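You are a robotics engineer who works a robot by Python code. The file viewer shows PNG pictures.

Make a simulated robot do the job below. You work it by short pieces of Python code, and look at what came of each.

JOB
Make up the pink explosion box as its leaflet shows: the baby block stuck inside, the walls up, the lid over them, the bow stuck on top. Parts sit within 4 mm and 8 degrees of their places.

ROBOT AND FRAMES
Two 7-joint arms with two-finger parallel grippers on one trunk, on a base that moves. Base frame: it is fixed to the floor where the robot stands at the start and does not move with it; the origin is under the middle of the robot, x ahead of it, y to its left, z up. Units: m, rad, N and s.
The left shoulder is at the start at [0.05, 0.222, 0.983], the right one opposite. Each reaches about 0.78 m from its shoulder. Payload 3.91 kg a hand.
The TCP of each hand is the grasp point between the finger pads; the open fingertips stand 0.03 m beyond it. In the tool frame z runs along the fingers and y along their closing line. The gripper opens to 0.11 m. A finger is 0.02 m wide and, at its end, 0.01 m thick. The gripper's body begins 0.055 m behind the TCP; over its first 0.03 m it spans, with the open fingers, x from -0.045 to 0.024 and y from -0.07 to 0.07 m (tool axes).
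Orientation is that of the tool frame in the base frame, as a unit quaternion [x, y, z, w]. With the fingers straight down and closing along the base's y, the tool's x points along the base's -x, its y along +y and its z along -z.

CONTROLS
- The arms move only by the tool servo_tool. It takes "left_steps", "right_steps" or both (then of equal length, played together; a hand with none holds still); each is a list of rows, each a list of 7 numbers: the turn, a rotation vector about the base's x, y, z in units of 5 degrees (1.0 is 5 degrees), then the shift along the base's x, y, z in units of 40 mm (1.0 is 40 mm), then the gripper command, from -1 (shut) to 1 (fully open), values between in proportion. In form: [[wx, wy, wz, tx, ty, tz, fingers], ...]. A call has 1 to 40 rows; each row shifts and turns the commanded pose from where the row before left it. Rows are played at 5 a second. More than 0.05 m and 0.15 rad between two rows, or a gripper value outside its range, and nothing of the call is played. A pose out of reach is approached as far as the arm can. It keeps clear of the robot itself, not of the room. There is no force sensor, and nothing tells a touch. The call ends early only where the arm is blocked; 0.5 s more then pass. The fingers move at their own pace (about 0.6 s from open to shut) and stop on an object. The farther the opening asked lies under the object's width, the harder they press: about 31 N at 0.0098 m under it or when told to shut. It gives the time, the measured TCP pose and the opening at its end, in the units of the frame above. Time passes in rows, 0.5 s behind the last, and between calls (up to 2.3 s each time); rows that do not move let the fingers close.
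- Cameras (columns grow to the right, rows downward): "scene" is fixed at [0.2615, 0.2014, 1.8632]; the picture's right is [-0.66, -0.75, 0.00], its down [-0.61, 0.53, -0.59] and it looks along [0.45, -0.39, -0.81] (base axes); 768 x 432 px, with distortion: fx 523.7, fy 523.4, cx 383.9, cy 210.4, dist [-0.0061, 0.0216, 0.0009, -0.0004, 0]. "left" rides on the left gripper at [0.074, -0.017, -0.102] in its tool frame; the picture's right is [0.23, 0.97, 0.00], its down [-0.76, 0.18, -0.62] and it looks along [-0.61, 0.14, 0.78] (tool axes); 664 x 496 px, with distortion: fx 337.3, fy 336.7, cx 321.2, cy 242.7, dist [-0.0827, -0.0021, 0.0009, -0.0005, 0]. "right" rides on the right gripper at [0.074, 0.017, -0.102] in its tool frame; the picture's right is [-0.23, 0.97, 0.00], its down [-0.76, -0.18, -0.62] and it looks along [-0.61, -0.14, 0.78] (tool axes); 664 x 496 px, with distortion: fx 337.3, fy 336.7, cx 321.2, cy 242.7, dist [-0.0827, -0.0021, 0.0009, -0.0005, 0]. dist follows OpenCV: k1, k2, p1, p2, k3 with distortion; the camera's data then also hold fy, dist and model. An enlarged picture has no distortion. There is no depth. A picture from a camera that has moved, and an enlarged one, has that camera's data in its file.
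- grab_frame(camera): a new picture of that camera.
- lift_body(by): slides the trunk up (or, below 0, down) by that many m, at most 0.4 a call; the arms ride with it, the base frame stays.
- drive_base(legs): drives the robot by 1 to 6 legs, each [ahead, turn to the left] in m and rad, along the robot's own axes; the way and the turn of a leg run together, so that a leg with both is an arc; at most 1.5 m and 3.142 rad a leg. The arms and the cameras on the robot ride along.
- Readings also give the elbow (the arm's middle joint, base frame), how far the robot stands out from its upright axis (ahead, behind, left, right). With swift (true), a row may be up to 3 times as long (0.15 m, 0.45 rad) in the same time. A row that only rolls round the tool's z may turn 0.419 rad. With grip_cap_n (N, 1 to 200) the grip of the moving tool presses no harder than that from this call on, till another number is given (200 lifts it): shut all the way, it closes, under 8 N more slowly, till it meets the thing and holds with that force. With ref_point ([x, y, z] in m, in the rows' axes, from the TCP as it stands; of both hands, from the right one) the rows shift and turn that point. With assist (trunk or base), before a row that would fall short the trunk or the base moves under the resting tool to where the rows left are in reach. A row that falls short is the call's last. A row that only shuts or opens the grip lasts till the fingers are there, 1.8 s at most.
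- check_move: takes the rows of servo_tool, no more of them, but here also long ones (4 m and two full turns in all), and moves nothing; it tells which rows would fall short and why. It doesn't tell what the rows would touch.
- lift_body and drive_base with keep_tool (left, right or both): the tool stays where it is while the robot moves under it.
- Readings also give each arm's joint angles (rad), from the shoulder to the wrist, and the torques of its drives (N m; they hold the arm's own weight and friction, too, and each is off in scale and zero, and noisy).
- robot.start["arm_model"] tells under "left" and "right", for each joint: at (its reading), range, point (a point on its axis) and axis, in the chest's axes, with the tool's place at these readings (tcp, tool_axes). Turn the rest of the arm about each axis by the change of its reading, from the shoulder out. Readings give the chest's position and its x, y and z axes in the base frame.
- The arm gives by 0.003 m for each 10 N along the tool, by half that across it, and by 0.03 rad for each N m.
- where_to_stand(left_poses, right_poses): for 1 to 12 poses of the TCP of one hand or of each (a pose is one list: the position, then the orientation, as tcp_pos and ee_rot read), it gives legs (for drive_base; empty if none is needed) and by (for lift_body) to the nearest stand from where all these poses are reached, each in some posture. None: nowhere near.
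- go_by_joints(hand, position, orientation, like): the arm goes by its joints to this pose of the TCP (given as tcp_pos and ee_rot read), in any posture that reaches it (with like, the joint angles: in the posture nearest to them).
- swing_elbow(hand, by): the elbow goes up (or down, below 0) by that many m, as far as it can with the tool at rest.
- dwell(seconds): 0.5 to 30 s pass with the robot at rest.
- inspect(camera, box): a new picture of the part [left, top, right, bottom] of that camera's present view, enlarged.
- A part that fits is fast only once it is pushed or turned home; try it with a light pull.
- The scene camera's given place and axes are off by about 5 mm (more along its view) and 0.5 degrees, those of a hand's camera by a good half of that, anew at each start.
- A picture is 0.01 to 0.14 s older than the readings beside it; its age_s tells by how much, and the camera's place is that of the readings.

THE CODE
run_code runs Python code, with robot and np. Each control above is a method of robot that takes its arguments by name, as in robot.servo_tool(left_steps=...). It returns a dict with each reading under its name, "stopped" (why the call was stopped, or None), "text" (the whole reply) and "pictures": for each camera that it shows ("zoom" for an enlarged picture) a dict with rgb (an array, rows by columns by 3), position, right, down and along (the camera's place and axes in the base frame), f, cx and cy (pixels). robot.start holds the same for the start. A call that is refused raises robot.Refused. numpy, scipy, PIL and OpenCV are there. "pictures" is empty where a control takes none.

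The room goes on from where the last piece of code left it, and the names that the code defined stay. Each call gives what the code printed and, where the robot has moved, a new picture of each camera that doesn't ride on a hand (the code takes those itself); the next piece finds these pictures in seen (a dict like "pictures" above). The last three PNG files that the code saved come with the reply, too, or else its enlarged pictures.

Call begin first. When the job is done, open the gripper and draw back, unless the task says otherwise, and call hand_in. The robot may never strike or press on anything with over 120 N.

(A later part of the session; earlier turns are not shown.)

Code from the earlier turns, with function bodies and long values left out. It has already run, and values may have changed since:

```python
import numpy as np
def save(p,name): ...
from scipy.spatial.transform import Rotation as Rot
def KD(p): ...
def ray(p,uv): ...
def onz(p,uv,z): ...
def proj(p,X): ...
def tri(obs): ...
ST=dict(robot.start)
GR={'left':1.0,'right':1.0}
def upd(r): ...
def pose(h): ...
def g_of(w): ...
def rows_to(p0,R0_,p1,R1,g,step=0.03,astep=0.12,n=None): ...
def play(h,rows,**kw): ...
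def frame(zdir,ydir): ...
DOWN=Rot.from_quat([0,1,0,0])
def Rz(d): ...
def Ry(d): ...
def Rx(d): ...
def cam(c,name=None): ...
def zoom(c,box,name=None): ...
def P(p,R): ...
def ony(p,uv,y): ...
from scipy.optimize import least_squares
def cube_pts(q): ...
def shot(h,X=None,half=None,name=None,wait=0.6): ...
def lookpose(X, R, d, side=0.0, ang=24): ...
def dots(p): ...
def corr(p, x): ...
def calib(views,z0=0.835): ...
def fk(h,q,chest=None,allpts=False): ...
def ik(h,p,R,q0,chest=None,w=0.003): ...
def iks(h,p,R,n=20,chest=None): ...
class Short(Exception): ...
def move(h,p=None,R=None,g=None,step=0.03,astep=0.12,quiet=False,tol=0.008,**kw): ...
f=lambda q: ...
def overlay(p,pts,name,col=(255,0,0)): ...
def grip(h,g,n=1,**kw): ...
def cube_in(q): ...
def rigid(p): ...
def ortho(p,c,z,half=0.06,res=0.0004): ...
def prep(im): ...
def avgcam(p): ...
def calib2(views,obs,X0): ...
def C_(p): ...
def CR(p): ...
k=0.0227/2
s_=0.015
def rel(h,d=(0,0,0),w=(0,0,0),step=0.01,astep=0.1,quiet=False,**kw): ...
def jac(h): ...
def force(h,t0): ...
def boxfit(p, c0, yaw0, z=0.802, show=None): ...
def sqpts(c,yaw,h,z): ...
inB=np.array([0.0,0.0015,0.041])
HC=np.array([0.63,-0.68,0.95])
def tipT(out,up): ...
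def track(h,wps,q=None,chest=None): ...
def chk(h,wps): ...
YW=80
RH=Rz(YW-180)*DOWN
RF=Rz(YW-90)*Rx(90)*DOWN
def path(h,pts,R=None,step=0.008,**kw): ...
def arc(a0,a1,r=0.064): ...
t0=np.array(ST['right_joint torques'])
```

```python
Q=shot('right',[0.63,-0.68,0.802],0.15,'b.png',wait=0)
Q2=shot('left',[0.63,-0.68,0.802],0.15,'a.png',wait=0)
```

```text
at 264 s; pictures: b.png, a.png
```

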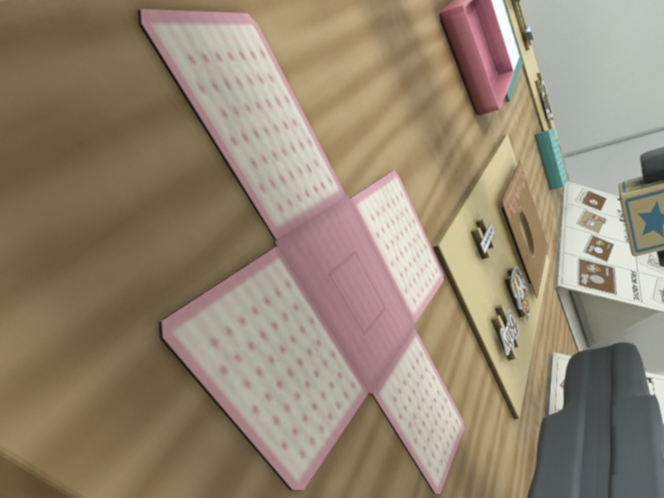

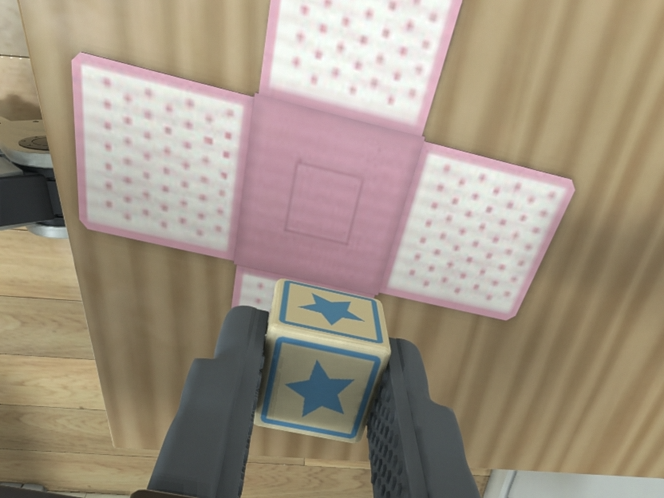

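```python
p=C_(Q2)
bc=np.array([onz(p,uv,0.8025) for uv in [(255,92),(425,137),(381,294),(233,261)]]);print(bc,bc.mean(0));e=bc-np.roll(bc,1,0);ya=np.degrees(np.arctan2(e[:,1],e[:,0]))%90-90;print(ya)
BOX=bc.mean(0);yawX=ya.mean()
move('right',[0.58,-0.95,0.95],RF)
RV=Rz(yawX-90)*DOWN
move('left',np.r_[BOX[:2],0.8025+0.041+0.025],RV,step=0.02)
A1=shot('left',BOX+[0,0,0.015],0.065,'a.png')
```

```text
[[ 0.5959 -0.6391  0.8025]
 [ 0.6751 -0.6529  0.8025]
 [ 0.6633 -0.7313  0.8025]
 [ 0.5821 -0.7172  0.8025]] [ 0.6291 -0.6851  0.8025]
[-10.0436  -9.8516  -8.5399  -9.882 ]
right at [ 0.5788 -0.9507  0.9519] err [-1.2 -0.7  1.9] ang 0.3 gap 0.0
left at [ 0.6275 -0.6858  0.8671] err [-1.6 -0.7 -1.4] ang 0.29 gap 0.0291
at 268 s; pictures: scene, a.png
```

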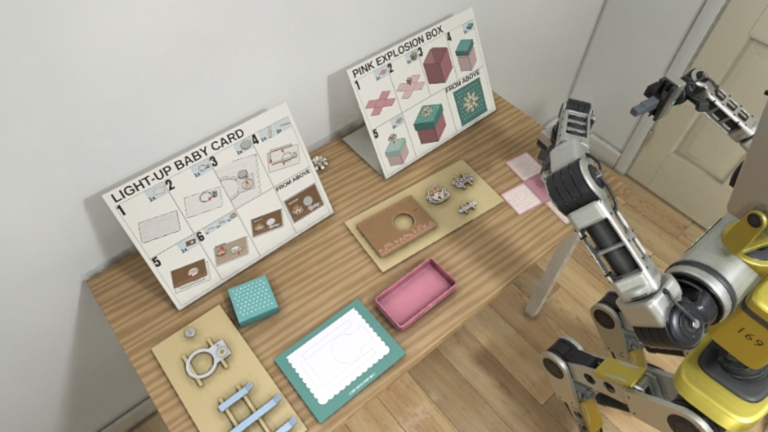

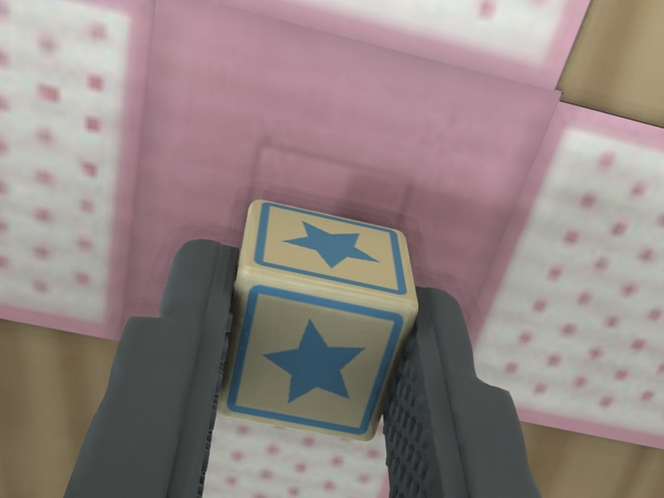

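```python
p=CR(A1)
VP=np.array([(-k,k,s_),(k,k,s_),(k,-k,s_),(-k,-k,s_),(-k,s_,-k),(k,s_,-k),(-k,s_,k),(k,s_,k)])
oo=np.array([(258,293),(392,321),(360,428),(237,404),(270,207),(389,233),(264,260),(397,289)],float)
s=least_squares(lambda q:(proj(p,(Rot.from_rotvec(q[3:])*Rz(yawX)).apply(VP)+q[:3])-oo).ravel(),np.r_[BOX+[0,0,0.04],0,0,0],x_scale=[.001]*3+[.02]*3);print(s.x[:3],np.degrees(s.x[3:]),s.fun.std())
inT=A1['R'].inv().apply(s.x[:3]-A1['tcp']);print('inT',inT)
cs=[onz(p,uv,0.8025)-Rz(yawX).apply([*loc,0]) for uv,loc in (((261,143),(-.0164,.0164)),((411,176),(.0164,.0164)),((560,92),(.04,.04)))];print(cs)
dxy=np.mean(cs,0)-s.x[:3];print(dxy)
rel('left',(dxy[0],dxy[1],dxy[2]+0.015+0.004),step=0.006)
A1=shot('left',BOX+[0,0.01,0.01],0.065,'a.png')
```

```text
[ 0.6281 -0.6879  0.8398] [-0.4878 -0.151   0.634 ] 0.9300703295844498
inT [-0.002   0.0008  0.0278]
[array([ 0.6294, -0.6873,  0.8025]), array([ 0.6289, -0.6867,  0.8025]), array([ 0.629 , -0.6872,  0.8025])]
[ 0.001   0.0008 -0.0373]
left [0.6307, -0.6833, 0.8483] 0.0291 [17.91  1.73  4.09 -2.93  0.03 -0.03  0.03]
at 270 s; pictures: scene, a.png
```

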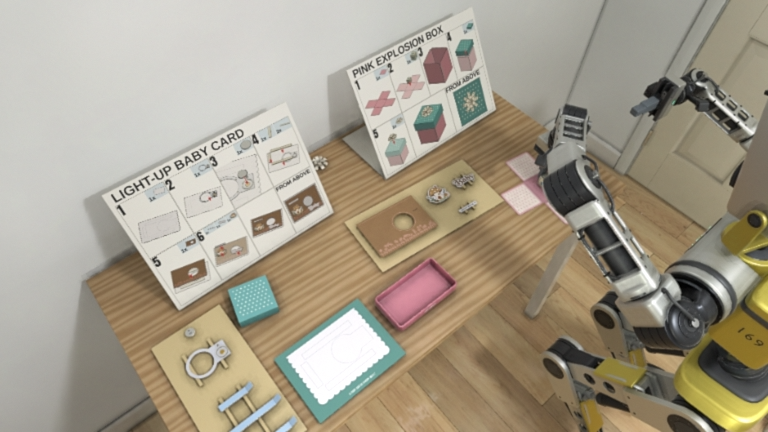

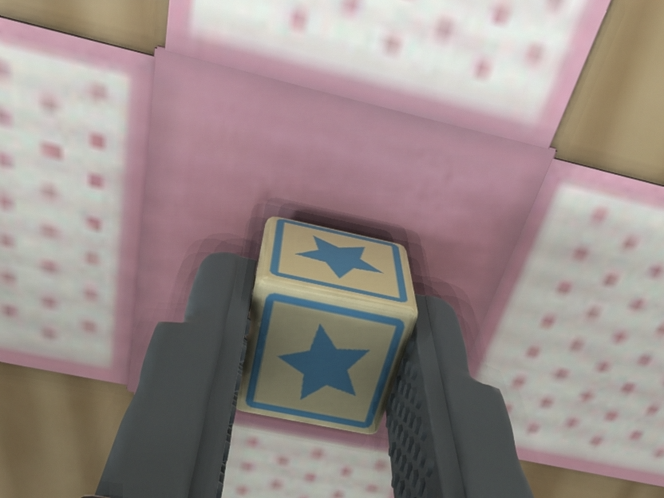

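```python
p=CR(A1)
oo=np.array([(156,46),(555,149),(128,384)],float);loc=np.array([(-.04,.04,0),(.04,.04,0),(-.04,-.04,0)])
s=least_squares(lambda q:(proj(p,Rz(q[3]).apply(loc)+q[:3])-oo).ravel(),np.r_[BOX,yawX],x_scale=[.001]*3+[1]);print(s.x,s.fun.round(1))
bl=A1['tcp']+A1['R'].apply(inT);d=s.x[:3]+[0,0,0.015]-bl;print(d)
print([onz(p,uv,0.8025)-Rz(yawX).apply(l)-bl for uv,l in zip(oo,loc)])
```

```text
[ 0.6298 -0.6856  0.8009 -9.9589] [ 1.7 -1.2 -1.5 -0.6 -0.4  2.4]
[-0.0013  0.     -0.0049]
[array([-0.0011,  0.0003, -0.0184]), array([-0.0013,  0.0001, -0.0184]), array([-0.0009,  0.0022, -0.0184])]
at 270 s; pictures: none, as the robot has not moved
```

```python
rel('left',(-0.0012,0.0003,-0.001),grip_cap_n=40)
t0=np.array(ST['left_joint torques']);n=0
for i in range(10):
    rel('left',(0,0,-0.0015),quiet=True);F=force('left',t0);print(ST['left_tcp_pos'],F);n+=1
    if F[2]<-24: break
upd(robot.dwell(seconds=4));print(force('left',t0))
A1=shot('left',BOX+[0,0.01,0.01],0.065,'a.png')
rel('left',(0,0,0.0015*(n-3)),step=0.003);print(force('left',t0))
grip('left',g_of(0.045),3);upd(robot.dwell(seconds=2))
A2=shot('left',BOX+[0,0.01,0.01],0.065,'b.png')
```

```text
left [0.629, -0.6845, 0.8485] 0.0288 [17.3   2.03  4.09 -3.35  0.08  0.04 -0.01]
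[0.6286, -0.6843, 0.8465] [-0.4293 -1.354  -0.5478]
[0.6297, -0.6845, 0.8465] [-0.3224 -1.3055 -1.1629]
[0.6299, -0.6851, 0.8452] [-0.7186 -0.8665 -0.1885]
[0.6298, -0.6852, 0.8448] [ 0.463  -2.2272 -3.9056]
[0.6298, -0.6852, 0.8447] [ 1.31   -3.1936 -8.7981]
[0.6298, -0.6852, 0.8447] [  1.1693  -3.2503 -10.6997]
[0.6298, -0.6852, 0.8447] [  2.1866  -4.2387 -15.2746]
[0.6298, -0.6852, 0.8447] [  2.6772  -4.7747 -17.4158]
[0.6298, -0.6852, 0.8447] [  3.2353  -5.6657 -21.8325]
[0.6297, -0.6852, 0.8447] [  1.0776  -3.4033 -21.7781]
[  1.0347  -3.7937 -22.1239]
left [0.628, -0.6836, 0.8441] 0.0288 [16.98  1.66  3.97 -3.29  0.2   0.09 -0.05]
[-0.0859 -0.4332 -0.8354]
left gap 0.0448 [0.6275, -0.6848, 0.8446]
at 284 s; pictures: scene, a.png, b.png
```

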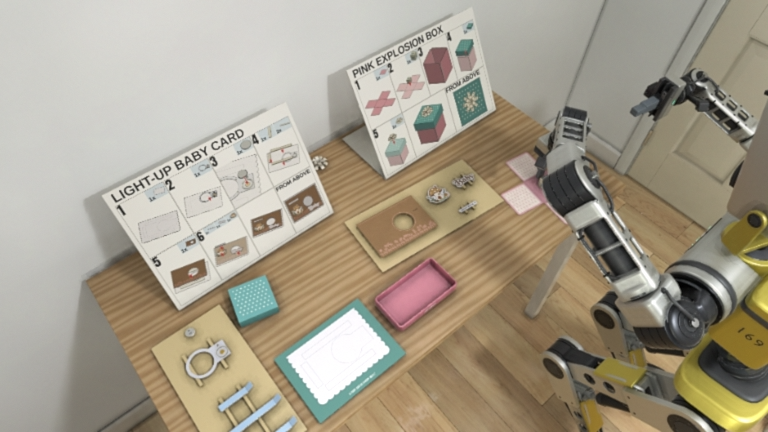

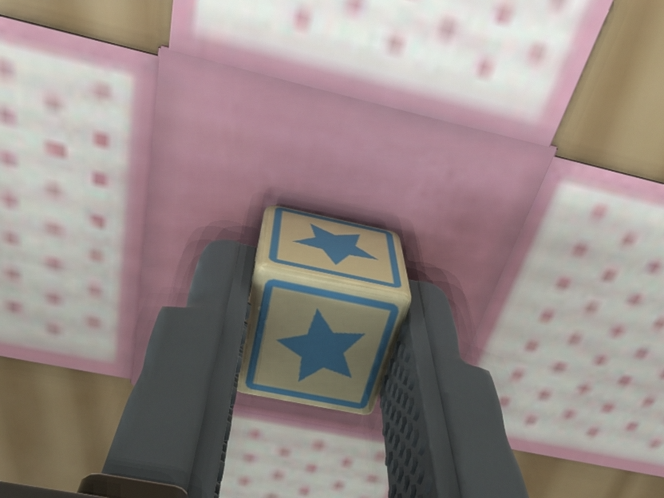

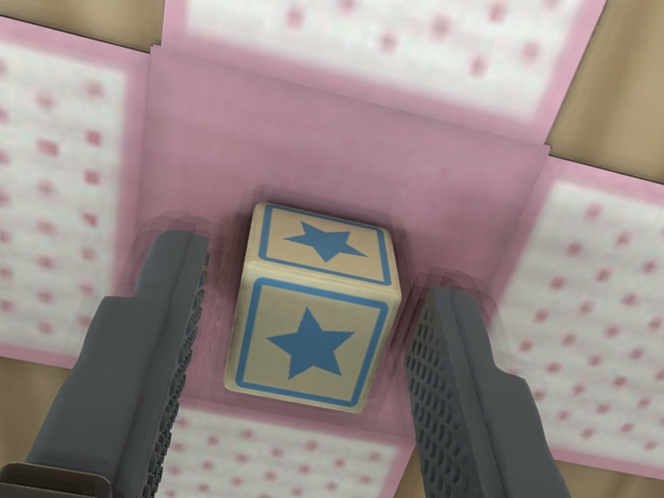

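```python
move('left',lookpose(BOX,RV,0.21,ang=18),RV,step=0.015)
A1=shot('left',BOX+[0,0,0.01],0.08,'a.png')
move('left',[0.61,-0.66,0.95],RV)
r=upd(robot.drive_base(legs=[[0,-0.17]]));print(r['robot x, y, heading'],r['left_tcp_pos'],r['right_tcp_pos'])
```

```text
left at [ 0.6277 -0.6949  0.8997] err [ 0.1 -0.8 -0.5] ang 0.27 gap 0.0448
left at [ 0.6108 -0.6591  0.9514] err [0.8 0.9 1.4] ang 0.29 gap 0.0448
[0.1646, -0.6737, -0.194] [0.6062, -0.735, 0.9513] [0.5265, -1.0166, 0.9515]
at 289 s; pictures: scene, a.png
```

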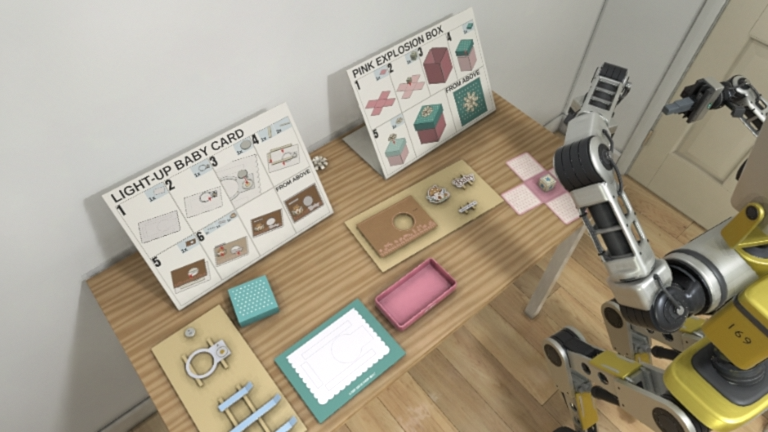

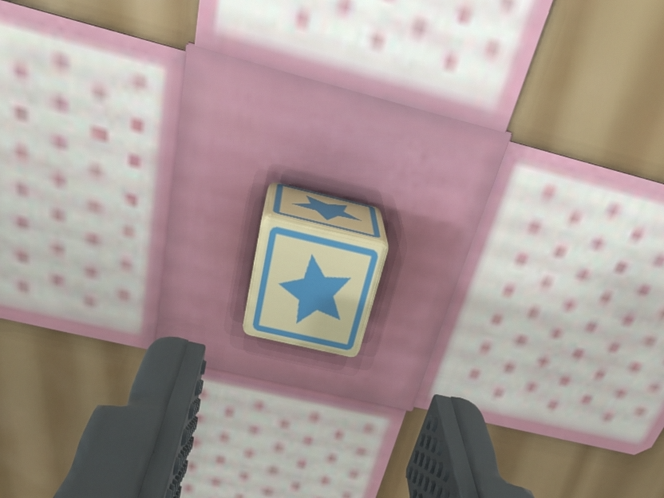

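```python
p=C_(A1)
bc=np.array([onz(p,uv,0.802) for uv in [(187,43),(511,132),(412,409)]]);cb=(bc[0]+bc[2])/2
tc=np.array([onz(p,uv,0.832) for uv in [(275,233),(370,256),(348,344),(258,325)]]);print(cb,tc.mean(0),np.linalg.norm(tc-np.roll(tc,1,0),axis=1),np.linalg.norm(bc[0]-bc[1]))
e=tc-np.roll(tc,1,0);print(np.degrees(np.arctan2(e[:,1],e[:,0]))%90-90)
tG=np.r_[0.6288,-0.6856,0.802+0.012+0.03]
move('left',tG+[0,0,0.05],RV,g=g_of(0.05));move('left',tG+[0,0,0.02],RV,step=0.01);move('left',tG,RV,step=0.01)
grip('left',-1,3,grip_cap_n=15)
Q0=shot('left',name='a.png')
rel('left',(0,0,0.005),step=0.002)
Q1=shot('left',name='b.png')
```

```text
[ 0.628  -0.6862  0.802 ] [ 0.6273 -0.6856  0.832 ] [0.0227 0.0226 0.0224 0.023 ] 0.0804981943407441
[-9.1699 -9.5806 -8.2234 -8.8835]
left at [ 0.6285 -0.6851  0.8945] err [-0.3  0.5  0.5] ang 0.01 gap 0.0498
left at [ 0.6303 -0.6862  0.8619] err [ 1.5 -0.6 -2.1] ang 0.08 gap 0.0498
left at [ 0.6275 -0.6843  0.8447] err [-1.3  1.3  0.7] ang 0.26 gap 0.0498
left gap 0.0294 [0.6275, -0.6843, 0.8448]
left [0.628, -0.6844, 0.8507] 0.0294 [17.3   0.53  4.36 -3.16  0.17  0.06 -0.04]
at 296 s; pictures: scene, a.png, b.png
```

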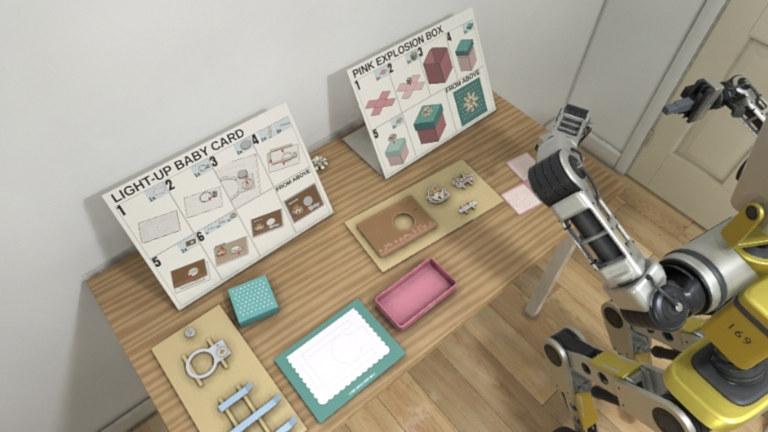

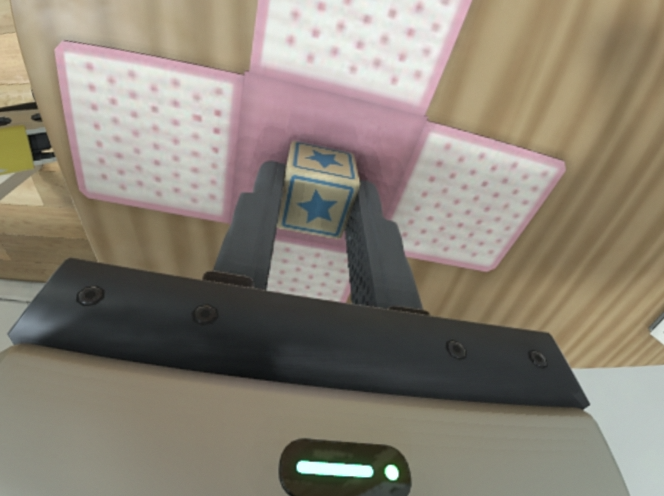

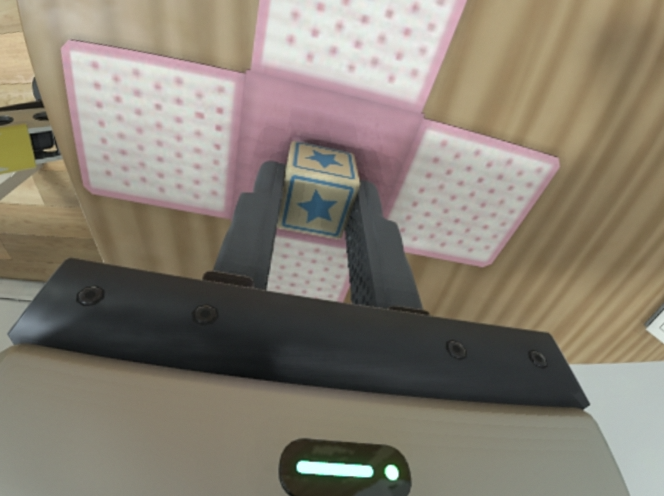

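```python
def span(p):
    im=np.asarray(p['rgb']).astype(int);m=(im[...,0]-im[...,1]>25)&(im[...,2]-im[...,1]>0)
    xs=np.where(m[35:200].sum(0)>=3)[0];return xs.min(),xs.max()
print(span(Q0),span(Q1))
def presstest(over,hold,lift=0.005):
    # from 'lift' above contact: go down, overtravel, come back
    t0=np.array(ST['left_joint torques'])
    rel('left',(0,0,-lift-over),step=0.001,quiet=True);upd(robot.dwell(seconds=hold));F=force('left',t0);z=ST['left_tcp_pos'][2];a=span(cam('left'))
    rel('left',(0,0,lift+over),step=0.001,quiet=True);b=span(shot('left',name='a.png'))
    print('over',over,'F',F.round(1),z,ST['left_tcp_pos'][2],a,b);return abs((a[1]-a[0])-(b[1]-b[0]))<4
for over in (0.0012,0.003,0.005):
    if presstest(over,2): print('stuck');break
```

```text
(np.int64(55), np.int64(564)) (np.int64(62), np.int64(558))
over 0.0012 F [-0.3 -0.6 -2.4] 0.8447 0.8515 (np.int64(55), np.int64(563)) (np.int64(55), np.int64(564))
stuck
at 302 s; pictures: scene, a.png
```

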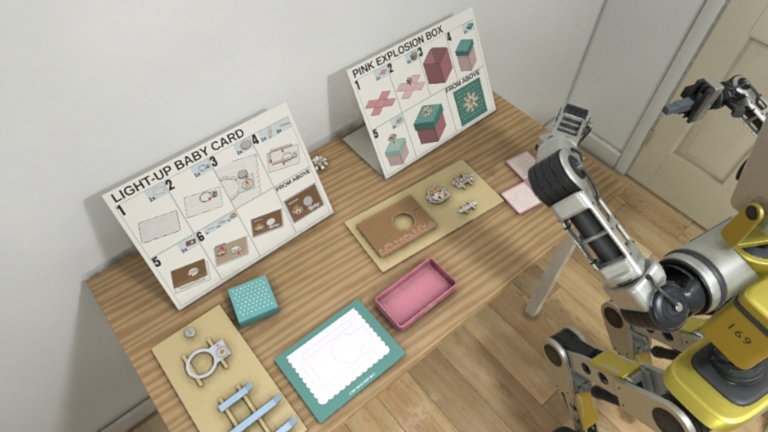

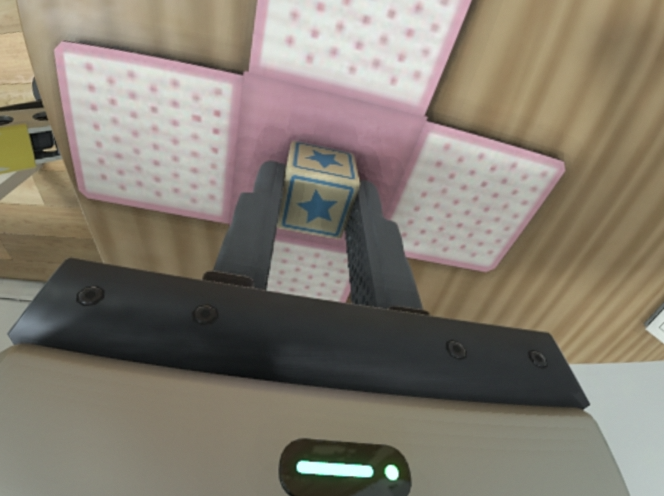

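```python
ZT=0.802   # top of the card on the table
t,R=pose('left');zc=0.8447
RV=Rz(-90)*DOWN
SITE=np.array([0.65,-0.795,ZT])
move('left',[SITE[0],SITE[1]+0.002,zc+0.008],RV,step=0.008,astep=0.04)
print(span(shot('left',name='a.png')),ST['left_joint angles'])
t0=np.array(ST['left_joint torques'])
dz=ST['left_tcp_pos'][2]-zc
rel('left',(0,0,-(dz-0.002)),step=0.002)
for i in range(5):
    rel('left',(0,0,-0.0008),quiet=True);F=force('left',t0);print(ST['left_tcp_pos'],F)
    if F[2]<-1.3: break
grip('left',g_of(0.042),3)
A1=shot('left',SITE+[0,0.0,0.01],0.075,'b.png')
```

```text
left at [ 0.6472 -0.7935  0.852 ] err [-2.8 -0.5 -0.7] ang 0.34 gap 0.0294
(np.int64(55), np.int64(563)) [2.033, -0.045, -2.135, 1.126, -0.88, 1.314, 2.697]
left [0.648, -0.7929, 0.8471] 0.0294 [18.55  1.23  3.66 -3.56  0.02 -0.03 -0.04]
[0.6491, -0.7946, 0.8466] [-0.1151 -0.733  -1.2061]
[0.6491, -0.7946, 0.8464] [ 0.9332 -1.2569 -3.8223]
left gap 0.0423 [0.6494, -0.7932, 0.8447]
at 309 s; pictures: scene, a.png, b.png
```

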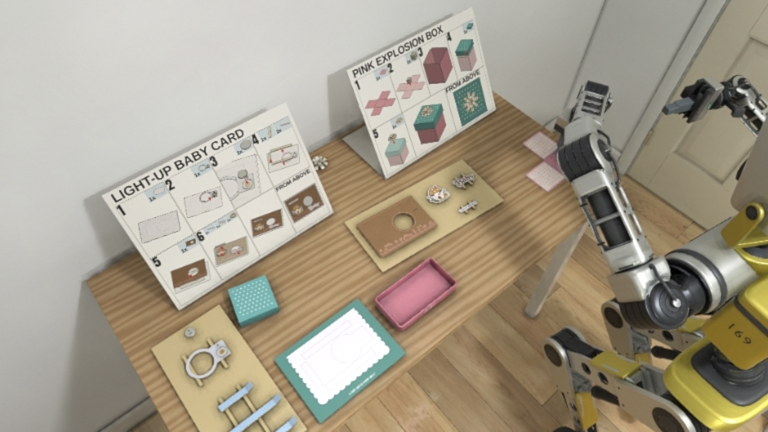

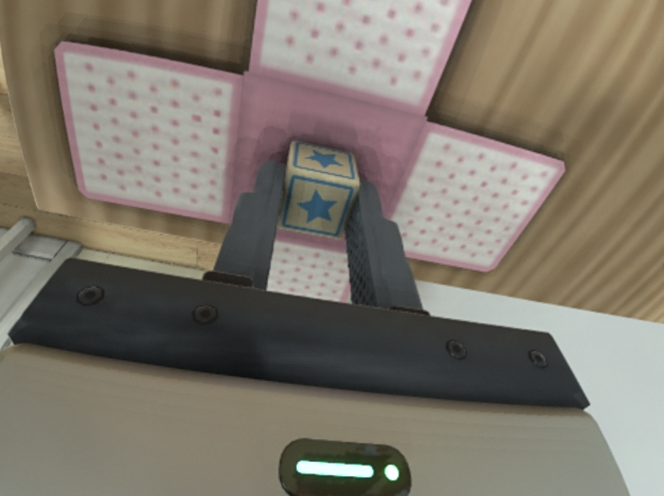

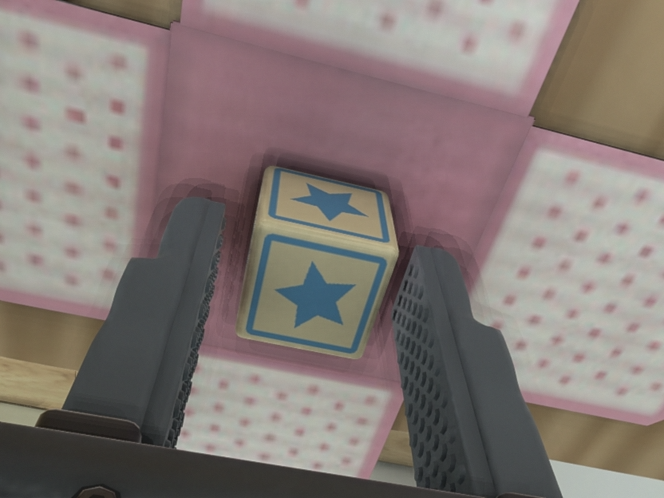

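```python
def touch(h,d,fmax,nmax,step=0.001):
    t0=np.array(ST[h+'_joint torques']);d=np.array(d,float);n=0
    for i in range(nmax):
        rel(h,d*step,quiet=True);F=force(h,t0);n+=1
        if F@d>fmax: break
    print(h,'touch',n,ST[h+'_tcp_pos'],F.round(1));return n
rel('left',(0,0,-0.009),step=0.003)
touch('left',(0,0,-1),7,10,0.0012)
HC=SITE.copy();YW=90;RF=Rz(YW-90)*Rx(90)*DOWN;u=RF.apply([0,0,1])
w=[(tipT(0.14,0.14),RF),(tipT(0.14,-0.014),RF),(tipT(0.066,-0.014),RF),(tipT(0.0,0.06),RF)]
print(chk('right',w))
move('right',*w[0]);move('right',*w[1]);print(ST['right_joint angles'],ST['right_elbow'])
Q0=shot('right',name='a.png');Q1=shot('left',name='b.png',wait=0)
```

```text
left [0.6492, -0.7947, 0.8358] 0.0423 [18.67  1.34  3.59 -2.98 -0.02 -0.05  0.02]
left touch 7 [0.6486, -0.794, 0.831] [ 1.9 -1.6 -8. ]
right hand would fall short: row 2, 3 (row 2: joint 6, 7 at its end (1 is at the shoulder); short by 0.097 m and 0.0 rad; another posture of the arm reaches the last pose; with assist the robot looks for a place from which the rows are in reach)
right at [ 0.6507 -1.0055  0.9319] err [ 0.7 -0.5 -0.1] ang 0.23 gap 0.0
right at [ 0.649  -1.0018  0.8728] err [-1.   3.2 94.8] ang 0.36 gap 0.0
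t: 315.1
left_tcp_pos: [0.6486, -0.794, 0.831]
left_ee_rot: [0.705, 0.709, -0.001, 0.0]
left_finger_gap: 0.0419
left_joint angles: [2.004, -0.049, -2.154, 1.138, -0.897, 1.274, 2.716]
left_joint torques: [15.5, 1.08, 2.74, -2.34, -0.02, -0.1, 0.01]
left_elbow: [0.5162, -0.5444, 1.0947]
right_tcp_pos: [0.649, -1.0018, 0.8728]
right_ee_rot: [0.003, 0.707, 0.707, 0.001]
right_finger_gap: 0.0
right_joint angles: [1.045, 0.421, -0.164, 0.627, -1.166, 2.0, -3.018]
right_joint torques: [13.87, 3.35, 1.93, 4.91, 0.95, -0.25, 0.09]
right_elbow: [0.3933, -1.065, 0.8609]
right hand out of reach, approached as far as the arm can: row 3 (row 3: joint 6, 7 at its end (1 is at the shoulder); short by 0.018 m and 0.0 rad)
right joints allow a turn about the tool's z of: [6.109, 0.0]
trunk travel left (down, up): [-0.222, 0.26]
robot x, y, heading: [0.1646, -0.6737, -0.194]
stands out: [0.617, 0.293, 0.293, 0.459]
chest position: [0.164, -0.6743, 0.9797]
chest axes: [[0.9819, -0.1894, 0.0005], [0.1894, 0.9819, 0.0], [-0.0005, 0.0001, 1.0]]
Traceback (most recent call last):
  File "code66", line 12, in <module>
    move('right',*w[0]);move('right',*w[1]);print(ST['right_joint angles'],ST['right_elbow'])
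                        ~~~~^^^^^^^^^^^^^^^
  File "code17", line 43, in move
    print(r['text']); raise Short()
                      ^^^^^^^^^^^^^
Short
at 315 s; pictures: scene
```

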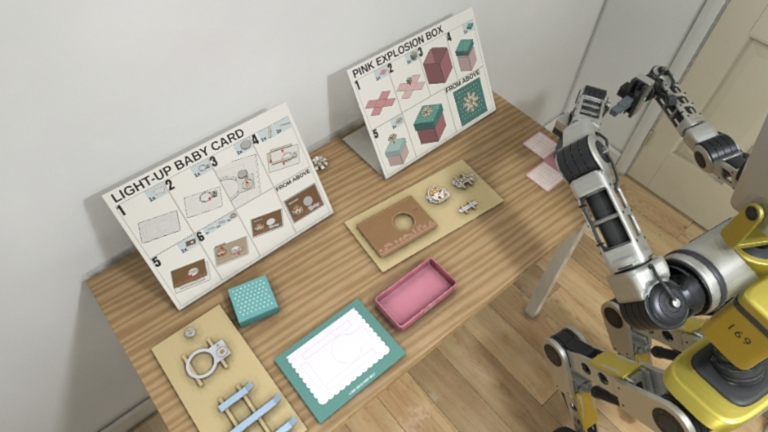

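```python
def wallpose(Rr,ang,r,off=0.0,n0=np.array([0,-1.,0]),c=None,side=0.0):
    # TCP so that the fingertip touches the wall's outer face (wall at 'ang' deg), r from the hinge; off>0 stands off
    c=HC if c is None else c
    a=np.radians(ang);ez=np.array([0,0,1.]);wd=n0*np.cos(a)+ez*np.sin(a);nin=-n0*np.sin(a)+ez*np.cos(a)
    tips=Rr.apply([(sx*0.01,sy*0.008,0.03) for sx in(-1,1) for sy in(-1,1)]);sup=(tips@nin).max()
    cen=Rr.apply([0,0,0.03]);H=np.array(c)+n0*0.04+np.cross(ez,n0)*side
    return H+wd*r-cen+nin*(cen@nin-sup-0.001-off)
for yaw in (80,70,60):
  for roll in (0,30,60,90):
    Rr=Rz(yaw-90)*Rx(90)*DOWN*Rz(roll)
    w=[(wallpose(Rr,0,0.12,-0.08),Rr),(wallpose(Rr,0,0.12,0.012),Rr),(wallpose(Rr,0,0.066,0.012),Rr),(wallpose(Rr,45,0.06),Rr),(wallpose(Rr,95,0.06),Rr)]
    tr=track('right',w);print(yaw,roll,Rr.apply([1,0,0]).round(1),tr[0],tr[1][1],tr[1][-1],chk('right',w)[:70])
```

```text
80 0 [-1.   0.2 -0. ] -1 [0.73, 0.24, 0.28, 0.91, -1.57, 1.92, -2.98] [0.67, 0.38, -0.28, 1.37, -1.13, 1.41, -2.77] right hand would fall short: row 2, 3 (row 2: joint 7 at its end (1 is
80 30 [-0.9  0.2  0.5] 0.13 [0.82, 0.56, -0.55, 0.8, -0.81, 1.65, -2.71] [0.72, 0.49, -0.46, 1.37, -0.96, 1.3, -2.31] every row is in reach
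80 60 [-0.5  0.1  0.9] 0.07 [0.91, 0.65, -0.87, 0.8, -0.54, 1.57, -2.28] [0.81, 0.61, -0.69, 1.37, -0.75, 1.18, -1.89] every row is in reach
80 90 [-0.  0.  1.] 0.07 [1.0, 0.7, -1.12, 0.81, -0.35, 1.53, -1.82] [0.96, 0.72, -0.97, 1.37, -0.5, 1.09, -1.5] every row is in reach
70 0 [-0.9  0.3  0. ] 0.02 [0.57, 0.33, 0.14, 1.1, -1.36, 1.68, -2.98] [0.54, 0.39, -0.21, 1.57, -1.25, 1.23, -2.66] every row is in reach
70 30 [-0.8  0.3  0.5] 0.12 [0.59, 0.56, -0.27, 1.09, -0.96, 1.46, -2.57] [0.58, 0.5, -0.35, 1.57, -1.11, 1.12, -2.19] every row is in reach
70 60 [-0.5  0.2  0.9] 0.1 [0.66, 0.69, -0.54, 1.09, -0.72, 1.35, -2.14] [0.65, 0.63, -0.54, 1.57, -0.92, 1.0, -1.75] every row is in reach
70 90 [0. 0. 1.] 0.09 [0.77, 0.79, -0.84, 1.1, -0.47, 1.27, -1.73] [0.8, 0.77, -0.82, 1.57, -0.64, 0.86, -1.4] every row is in reach
60 0 [-0.9  0.5  0. ] 0.08 [0.41, 0.41, 0.05, 1.33, -1.25, 1.39, -2.92] [0.43, 0.43, -0.21, 1.75, -1.36, 1.03, -2.55] every row is in reach
60 30 [-0.7  0.4  0.5] 0.16 [0.41, 0.52, -0.09, 1.33, -1.1, 1.29, -2.46] [0.47, 0.53, -0.31, 1.75, -1.25, 0.92, -2.07] every row is in reach
60 60 [-0.4  0.3  0.9] 0.12 [0.44, 0.65, -0.28, 1.32, -0.91, 1.18, -2.01] [0.52, 0.65, -0.45, 1.75, -1.11, 0.8, -1.61] every row is in reach
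60 90 [0. 0. 1.] 0.1 [0.51, 0.78, -0.5, 1.33, -0.68, 1.07, -1.59] [0.62, 0.76, -0.64, 1.75, -0.91, 0.68, -1.19] every row is in reach
at 315 s; pictures: scene
```

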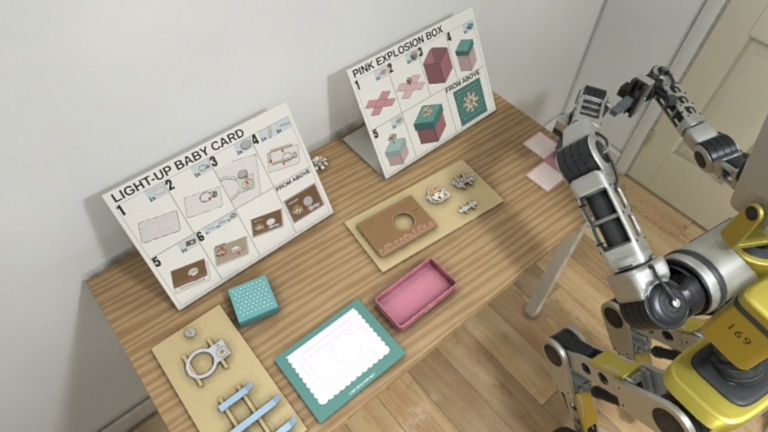

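```python
Rr=Rz(78-90)*Rx(90)*DOWN*Rz(90)
move('right',wallpose(Rr,0,0.13,-0.08),Rr)
move('right',wallpose(Rr,0,0.13,0.012),Rr,step=0.02)
Q0=shot('right',name='a.png')
p=C_(Q0);overlay(Q0,np.array([SITE+(sx*0.038,-0.12,0) for sx in(-1,1)]+[SITE+(sx*0.04,-0.04,0) for sx in(-1,1)]),'a.png')
print(ST['right_joint angles'],ST['right_elbow'])
```

```text
right at [ 0.6436 -0.9962  0.8706] err [-0.2 -1.9 -0.4] ang 0.37 gap 0.0
right at [ 0.6425 -0.9937  0.7783] err [-1.3  0.6 -0.7] ang 0.27 gap 0.0
[0.749, 0.476, -0.215, 0.824, -1.077, 1.728, -1.574] [0.3398, -1.0696, 0.7997]
at 320 s; pictures: scene, a.png
```

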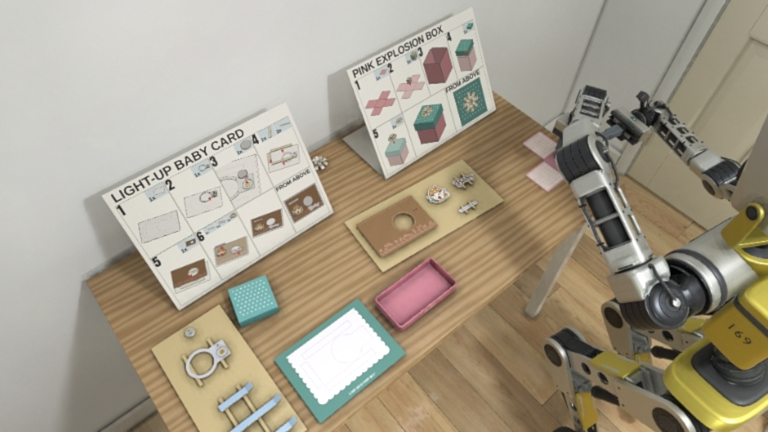

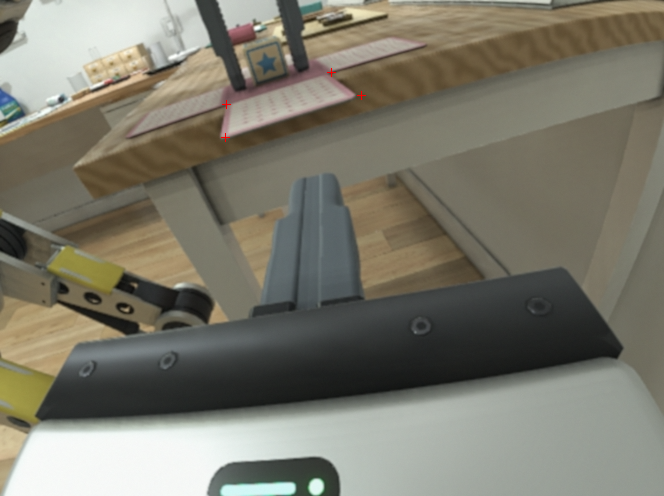

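```python
def warc(a0,a1,r=0.062,Rq=None,**kw):
    return [wallpose(Rr if Rq is None else Rq,a,r,**kw) for a in np.linspace(a0,a1,int(abs(a1-a0)/5)+2)]
path('right',[wallpose(Rr,0,0.062,0.010)],Rr)
t0=np.array(ST['left_joint torques'])
path('right',warc(-3,35),Rr,step=0.006);print(force('left',t0))
Q0=shot('right',name='a.png');Q2=shot('left',name='c.png',wait=0)
path('right',[wallpose(Rr,0,0.075,0.012)],Rr,step=0.006)
Q1=shot('right',name='b.png',wait=1.5)
```

```text
right end [ 0.645  -0.9258  0.7822] err [1.2 0.5 1.2]
right end [ 0.6432 -0.9218  0.829 ] err [-0.6 -0.8 -0.3]
[ 0.2451 -0.4338 -0.7718]
right end [ 0.6444 -0.9387  0.7785] err [ 0.6  0.6 -0.5]
at 329 s; pictures: scene, a.png, c.png, b.png
```

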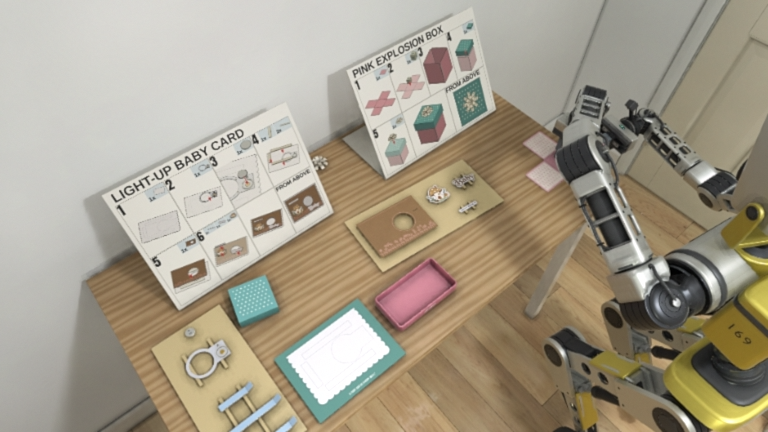

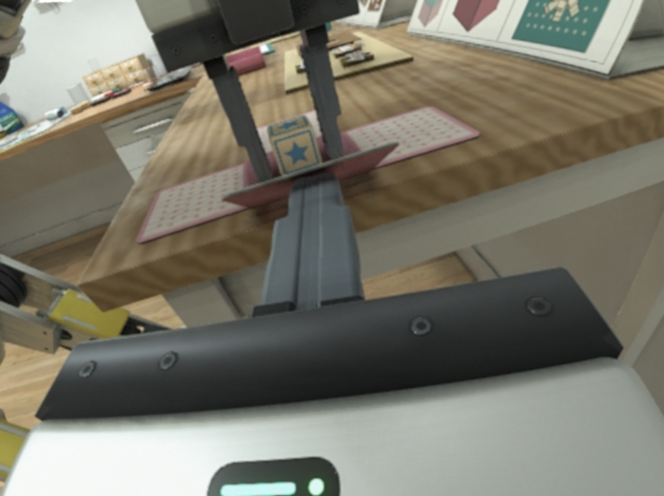

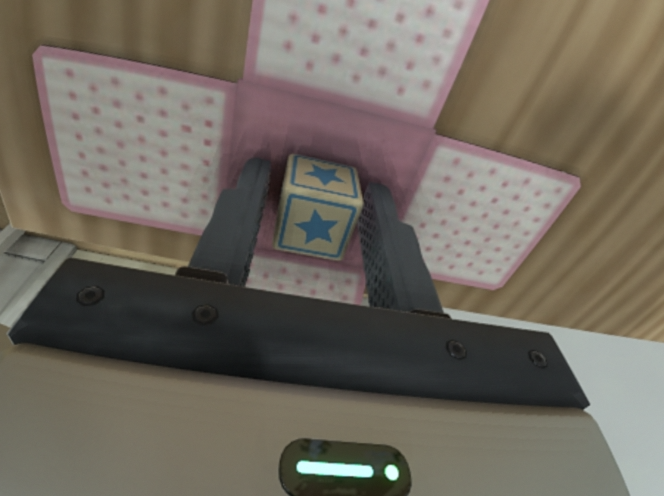

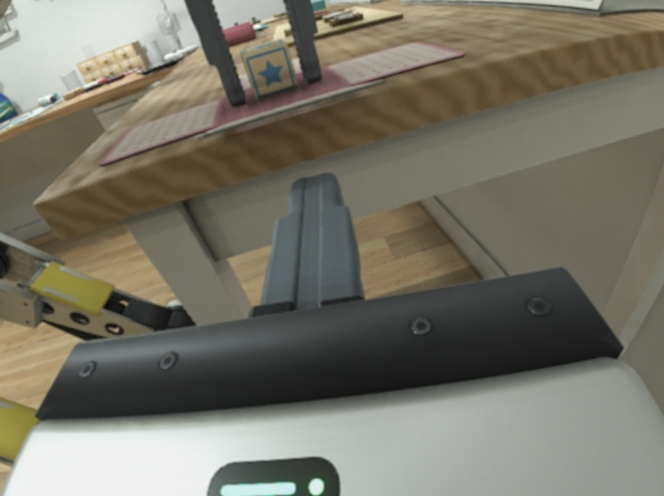

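```python
def wall_angle(p,uvs,n0=np.array([0,-1.,0]),c=None,L=0.080,a0=45):
    c=HC if c is None else c;ez=np.array([0,0,1.]);ax=np.cross(ez,n0);H=np.array(c)+n0*0.04;out=[]
    for uv in uvs:
        o,d=ray(p,uv);nn=np.cross(d,ax);nn/=np.linalg.norm(nn)
        f=lambda a:(H+L*(n0*np.cos(np.radians(a[0]))+ez*np.sin(np.radians(a[0])))-o)@nn*1000
        out.append(round(least_squares(f,[a0]).x[0],1))
    return out
print(wall_angle(C_(Q0),[(240,194),(380,148)],a0=35),wall_angle(C_(Q1),[(205,135),(375,87)],a0=15))
Z1=zoom('right',[180,30,400,195],'a.png');upd(robot.dwell(seconds=10));Z2=zoom('right',[180,30,400,195],'b.png')
```

```text
[np.float64(32.4), np.float64(33.0)] [np.float64(11.9), np.float64(11.3)]
at 339 s; pictures: scene, a.png, b.png
```

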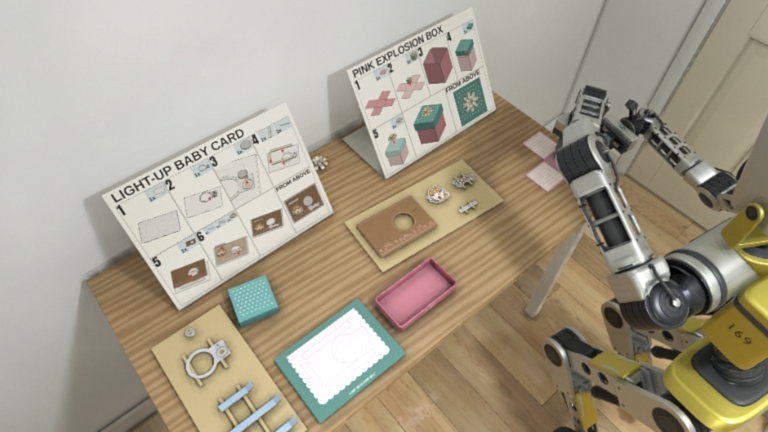

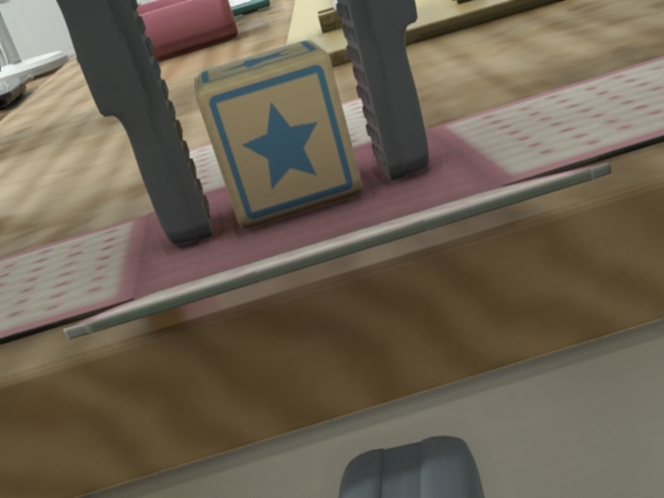

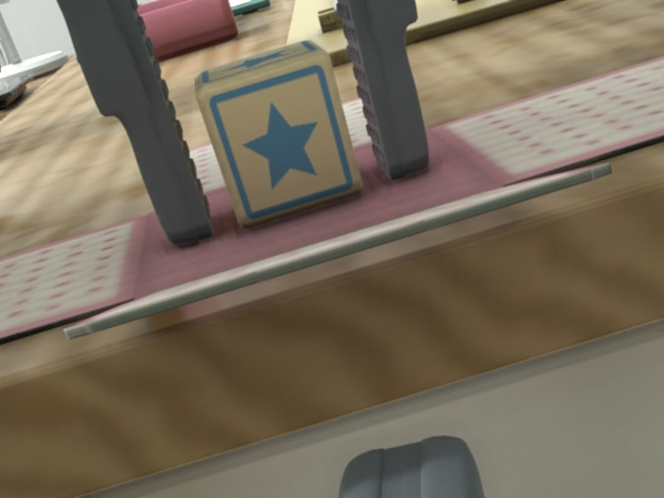

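```python
path('right',[wallpose(Rr,5,0.062,0.003)]+warc(10,95),Rr,step=0.006)
Q0=shot('right',name='a.png')
path('right',warc(95,55)+[wallpose(Rr,50,0.07,0.01)],Rr,step=0.006)
Q1=shot('right',name='b.png',wait=1.0)
```

```text
right end [ 0.6438 -0.862   0.8651] err [0.  0.5 1. ]
right end [ 0.643  -0.9246  0.8453] err [-0.8 -0.9  1.7]
at 349 s; pictures: scene, a.png, b.png
```

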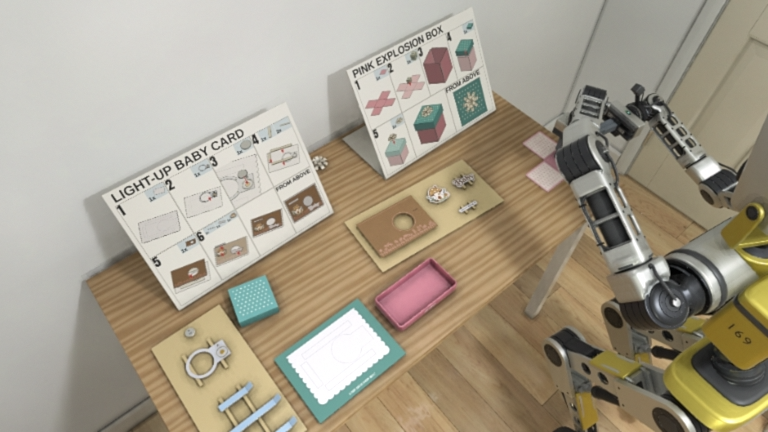

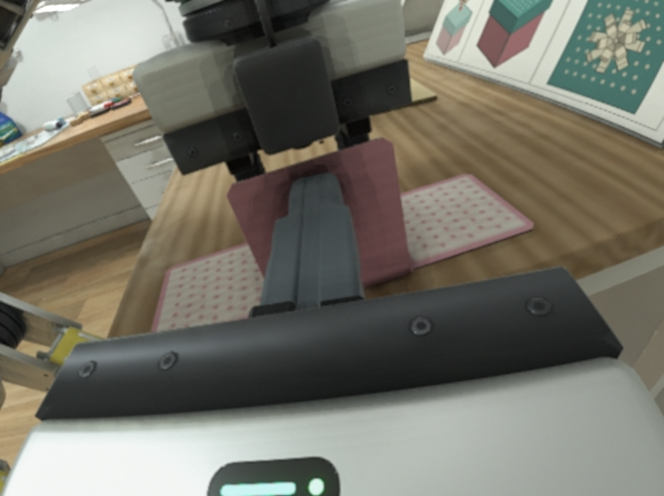

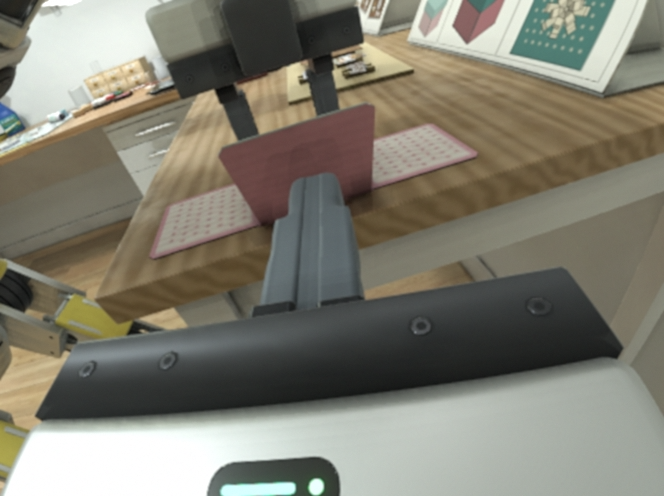

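```python
Rlook=Rz(78-90)*Rx(45)*DOWN*Rz(90)
tl=np.array([0.63,-0.93,0.90]);print(chk('right',[(tl,Rlook)]))
move('right',wallpose(Rr,50,0.09,0.02),Rr,quiet=True)
move('right',tl,Rlook)
Q1=shot('right',SITE+[0,-0.05,0.04],0.085,'b.png');cam('right','a.png');None
```

```text
every row is in reach
right at [ 0.6294 -0.9301  0.8993] err [-0.6 -0.1 -0.7] ang 0.09 gap 0.0
at 352 s; pictures: scene, b.png, a.png
```

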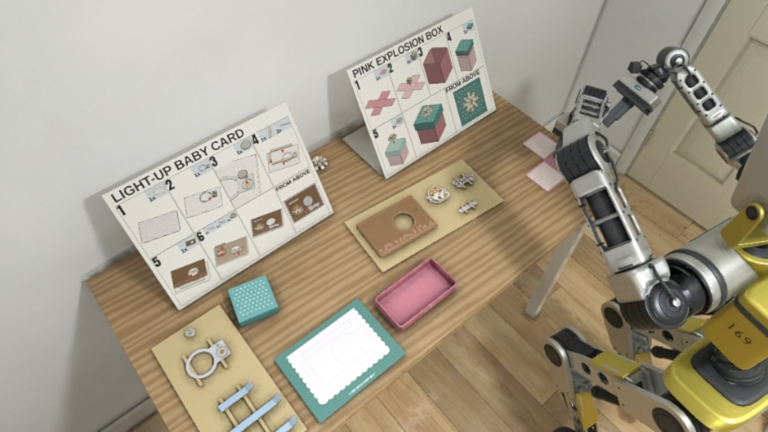

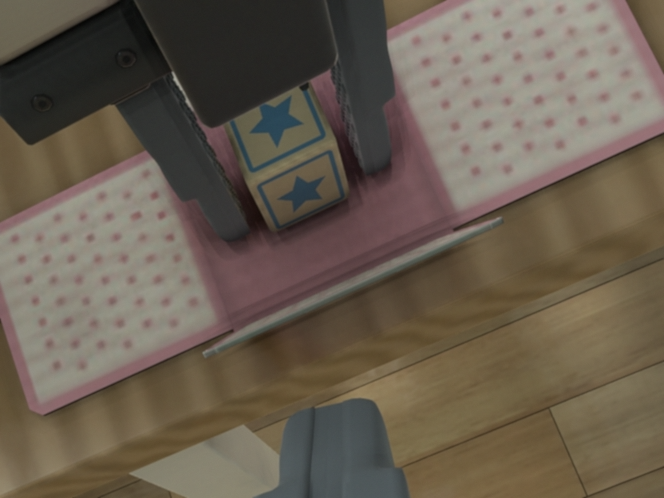

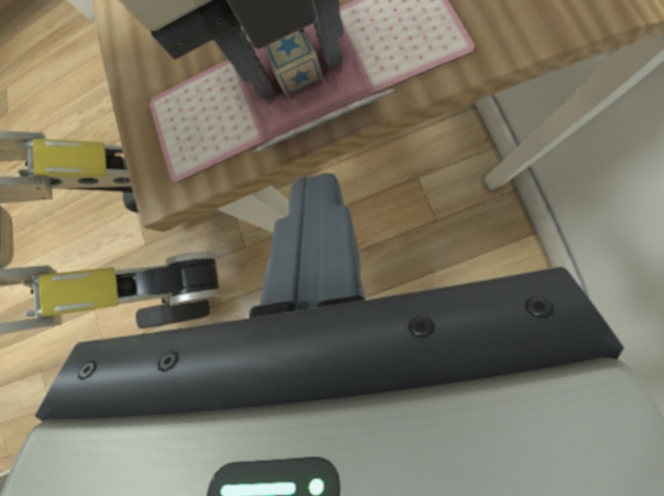

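```python
p=C_(Q1)
b1,b2=onz(p,(229,331),ZT),onz(p,(459,227),ZT);print(b1,b2)
print(wall_angle(p,[(216,350),(490,224)],a0=70))
cc=(b1+b2)/2+[0,0.04,0];print(cc,wall_angle(p,[(216,350),(490,224)],c=cc,a0=70))
for uv in [(204,355),(502,220)]: print(onz(p,uv,ZT+0.076*np.sin(np.radians(70))))
```

```text
[ 0.6077 -0.8343  0.802 ] [ 0.6921 -0.8348  0.802 ]
[np.float64(60.4), np.float64(60.6)]
[ 0.6499 -0.7946  0.802 ] [np.float64(60.2), np.float64(60.3)]
[ 0.6118 -0.8753  0.8734]
[ 0.6857 -0.8755  0.8734]
at 352 s; pictures: none, as the robot has not moved
```

```python
def look_wall(name='b.png',tl=np.array([0.63,-0.93,0.90])):
    move('right',wallpose(Rr,50,0.09,0.02),Rr,quiet=True)
    move('right',tl,Rlook,quiet=True)
    return shot('right',SITE+[0,-0.05,0.04],0.085,name)
def fold(a,hold,a0=55,r=0.062,name='a.png'):
    move('right',wallpose(Rr,50,0.09,0.02),Rr,quiet=True)
    path('right',[wallpose(Rr,a0,r,0.004)]+warc(a0,a,r),Rr,step=0.006)
    Q=shot('right',name=name,wait=hold)
    path('right',warc(a,a0,r)+[wallpose(Rr,50,0.07,0.01)],Rr,step=0.006);return Q
Q0=fold(95,12)
Q1=look_wall()
```

```text
right end [ 0.6445 -0.8637  0.8661] err [ 0.7 -1.2  2. ]
right end [ 0.6437 -0.923   0.8431] err [-0.1  0.7 -0.5]
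at 376 s; pictures: scene, a.png, b.png
```

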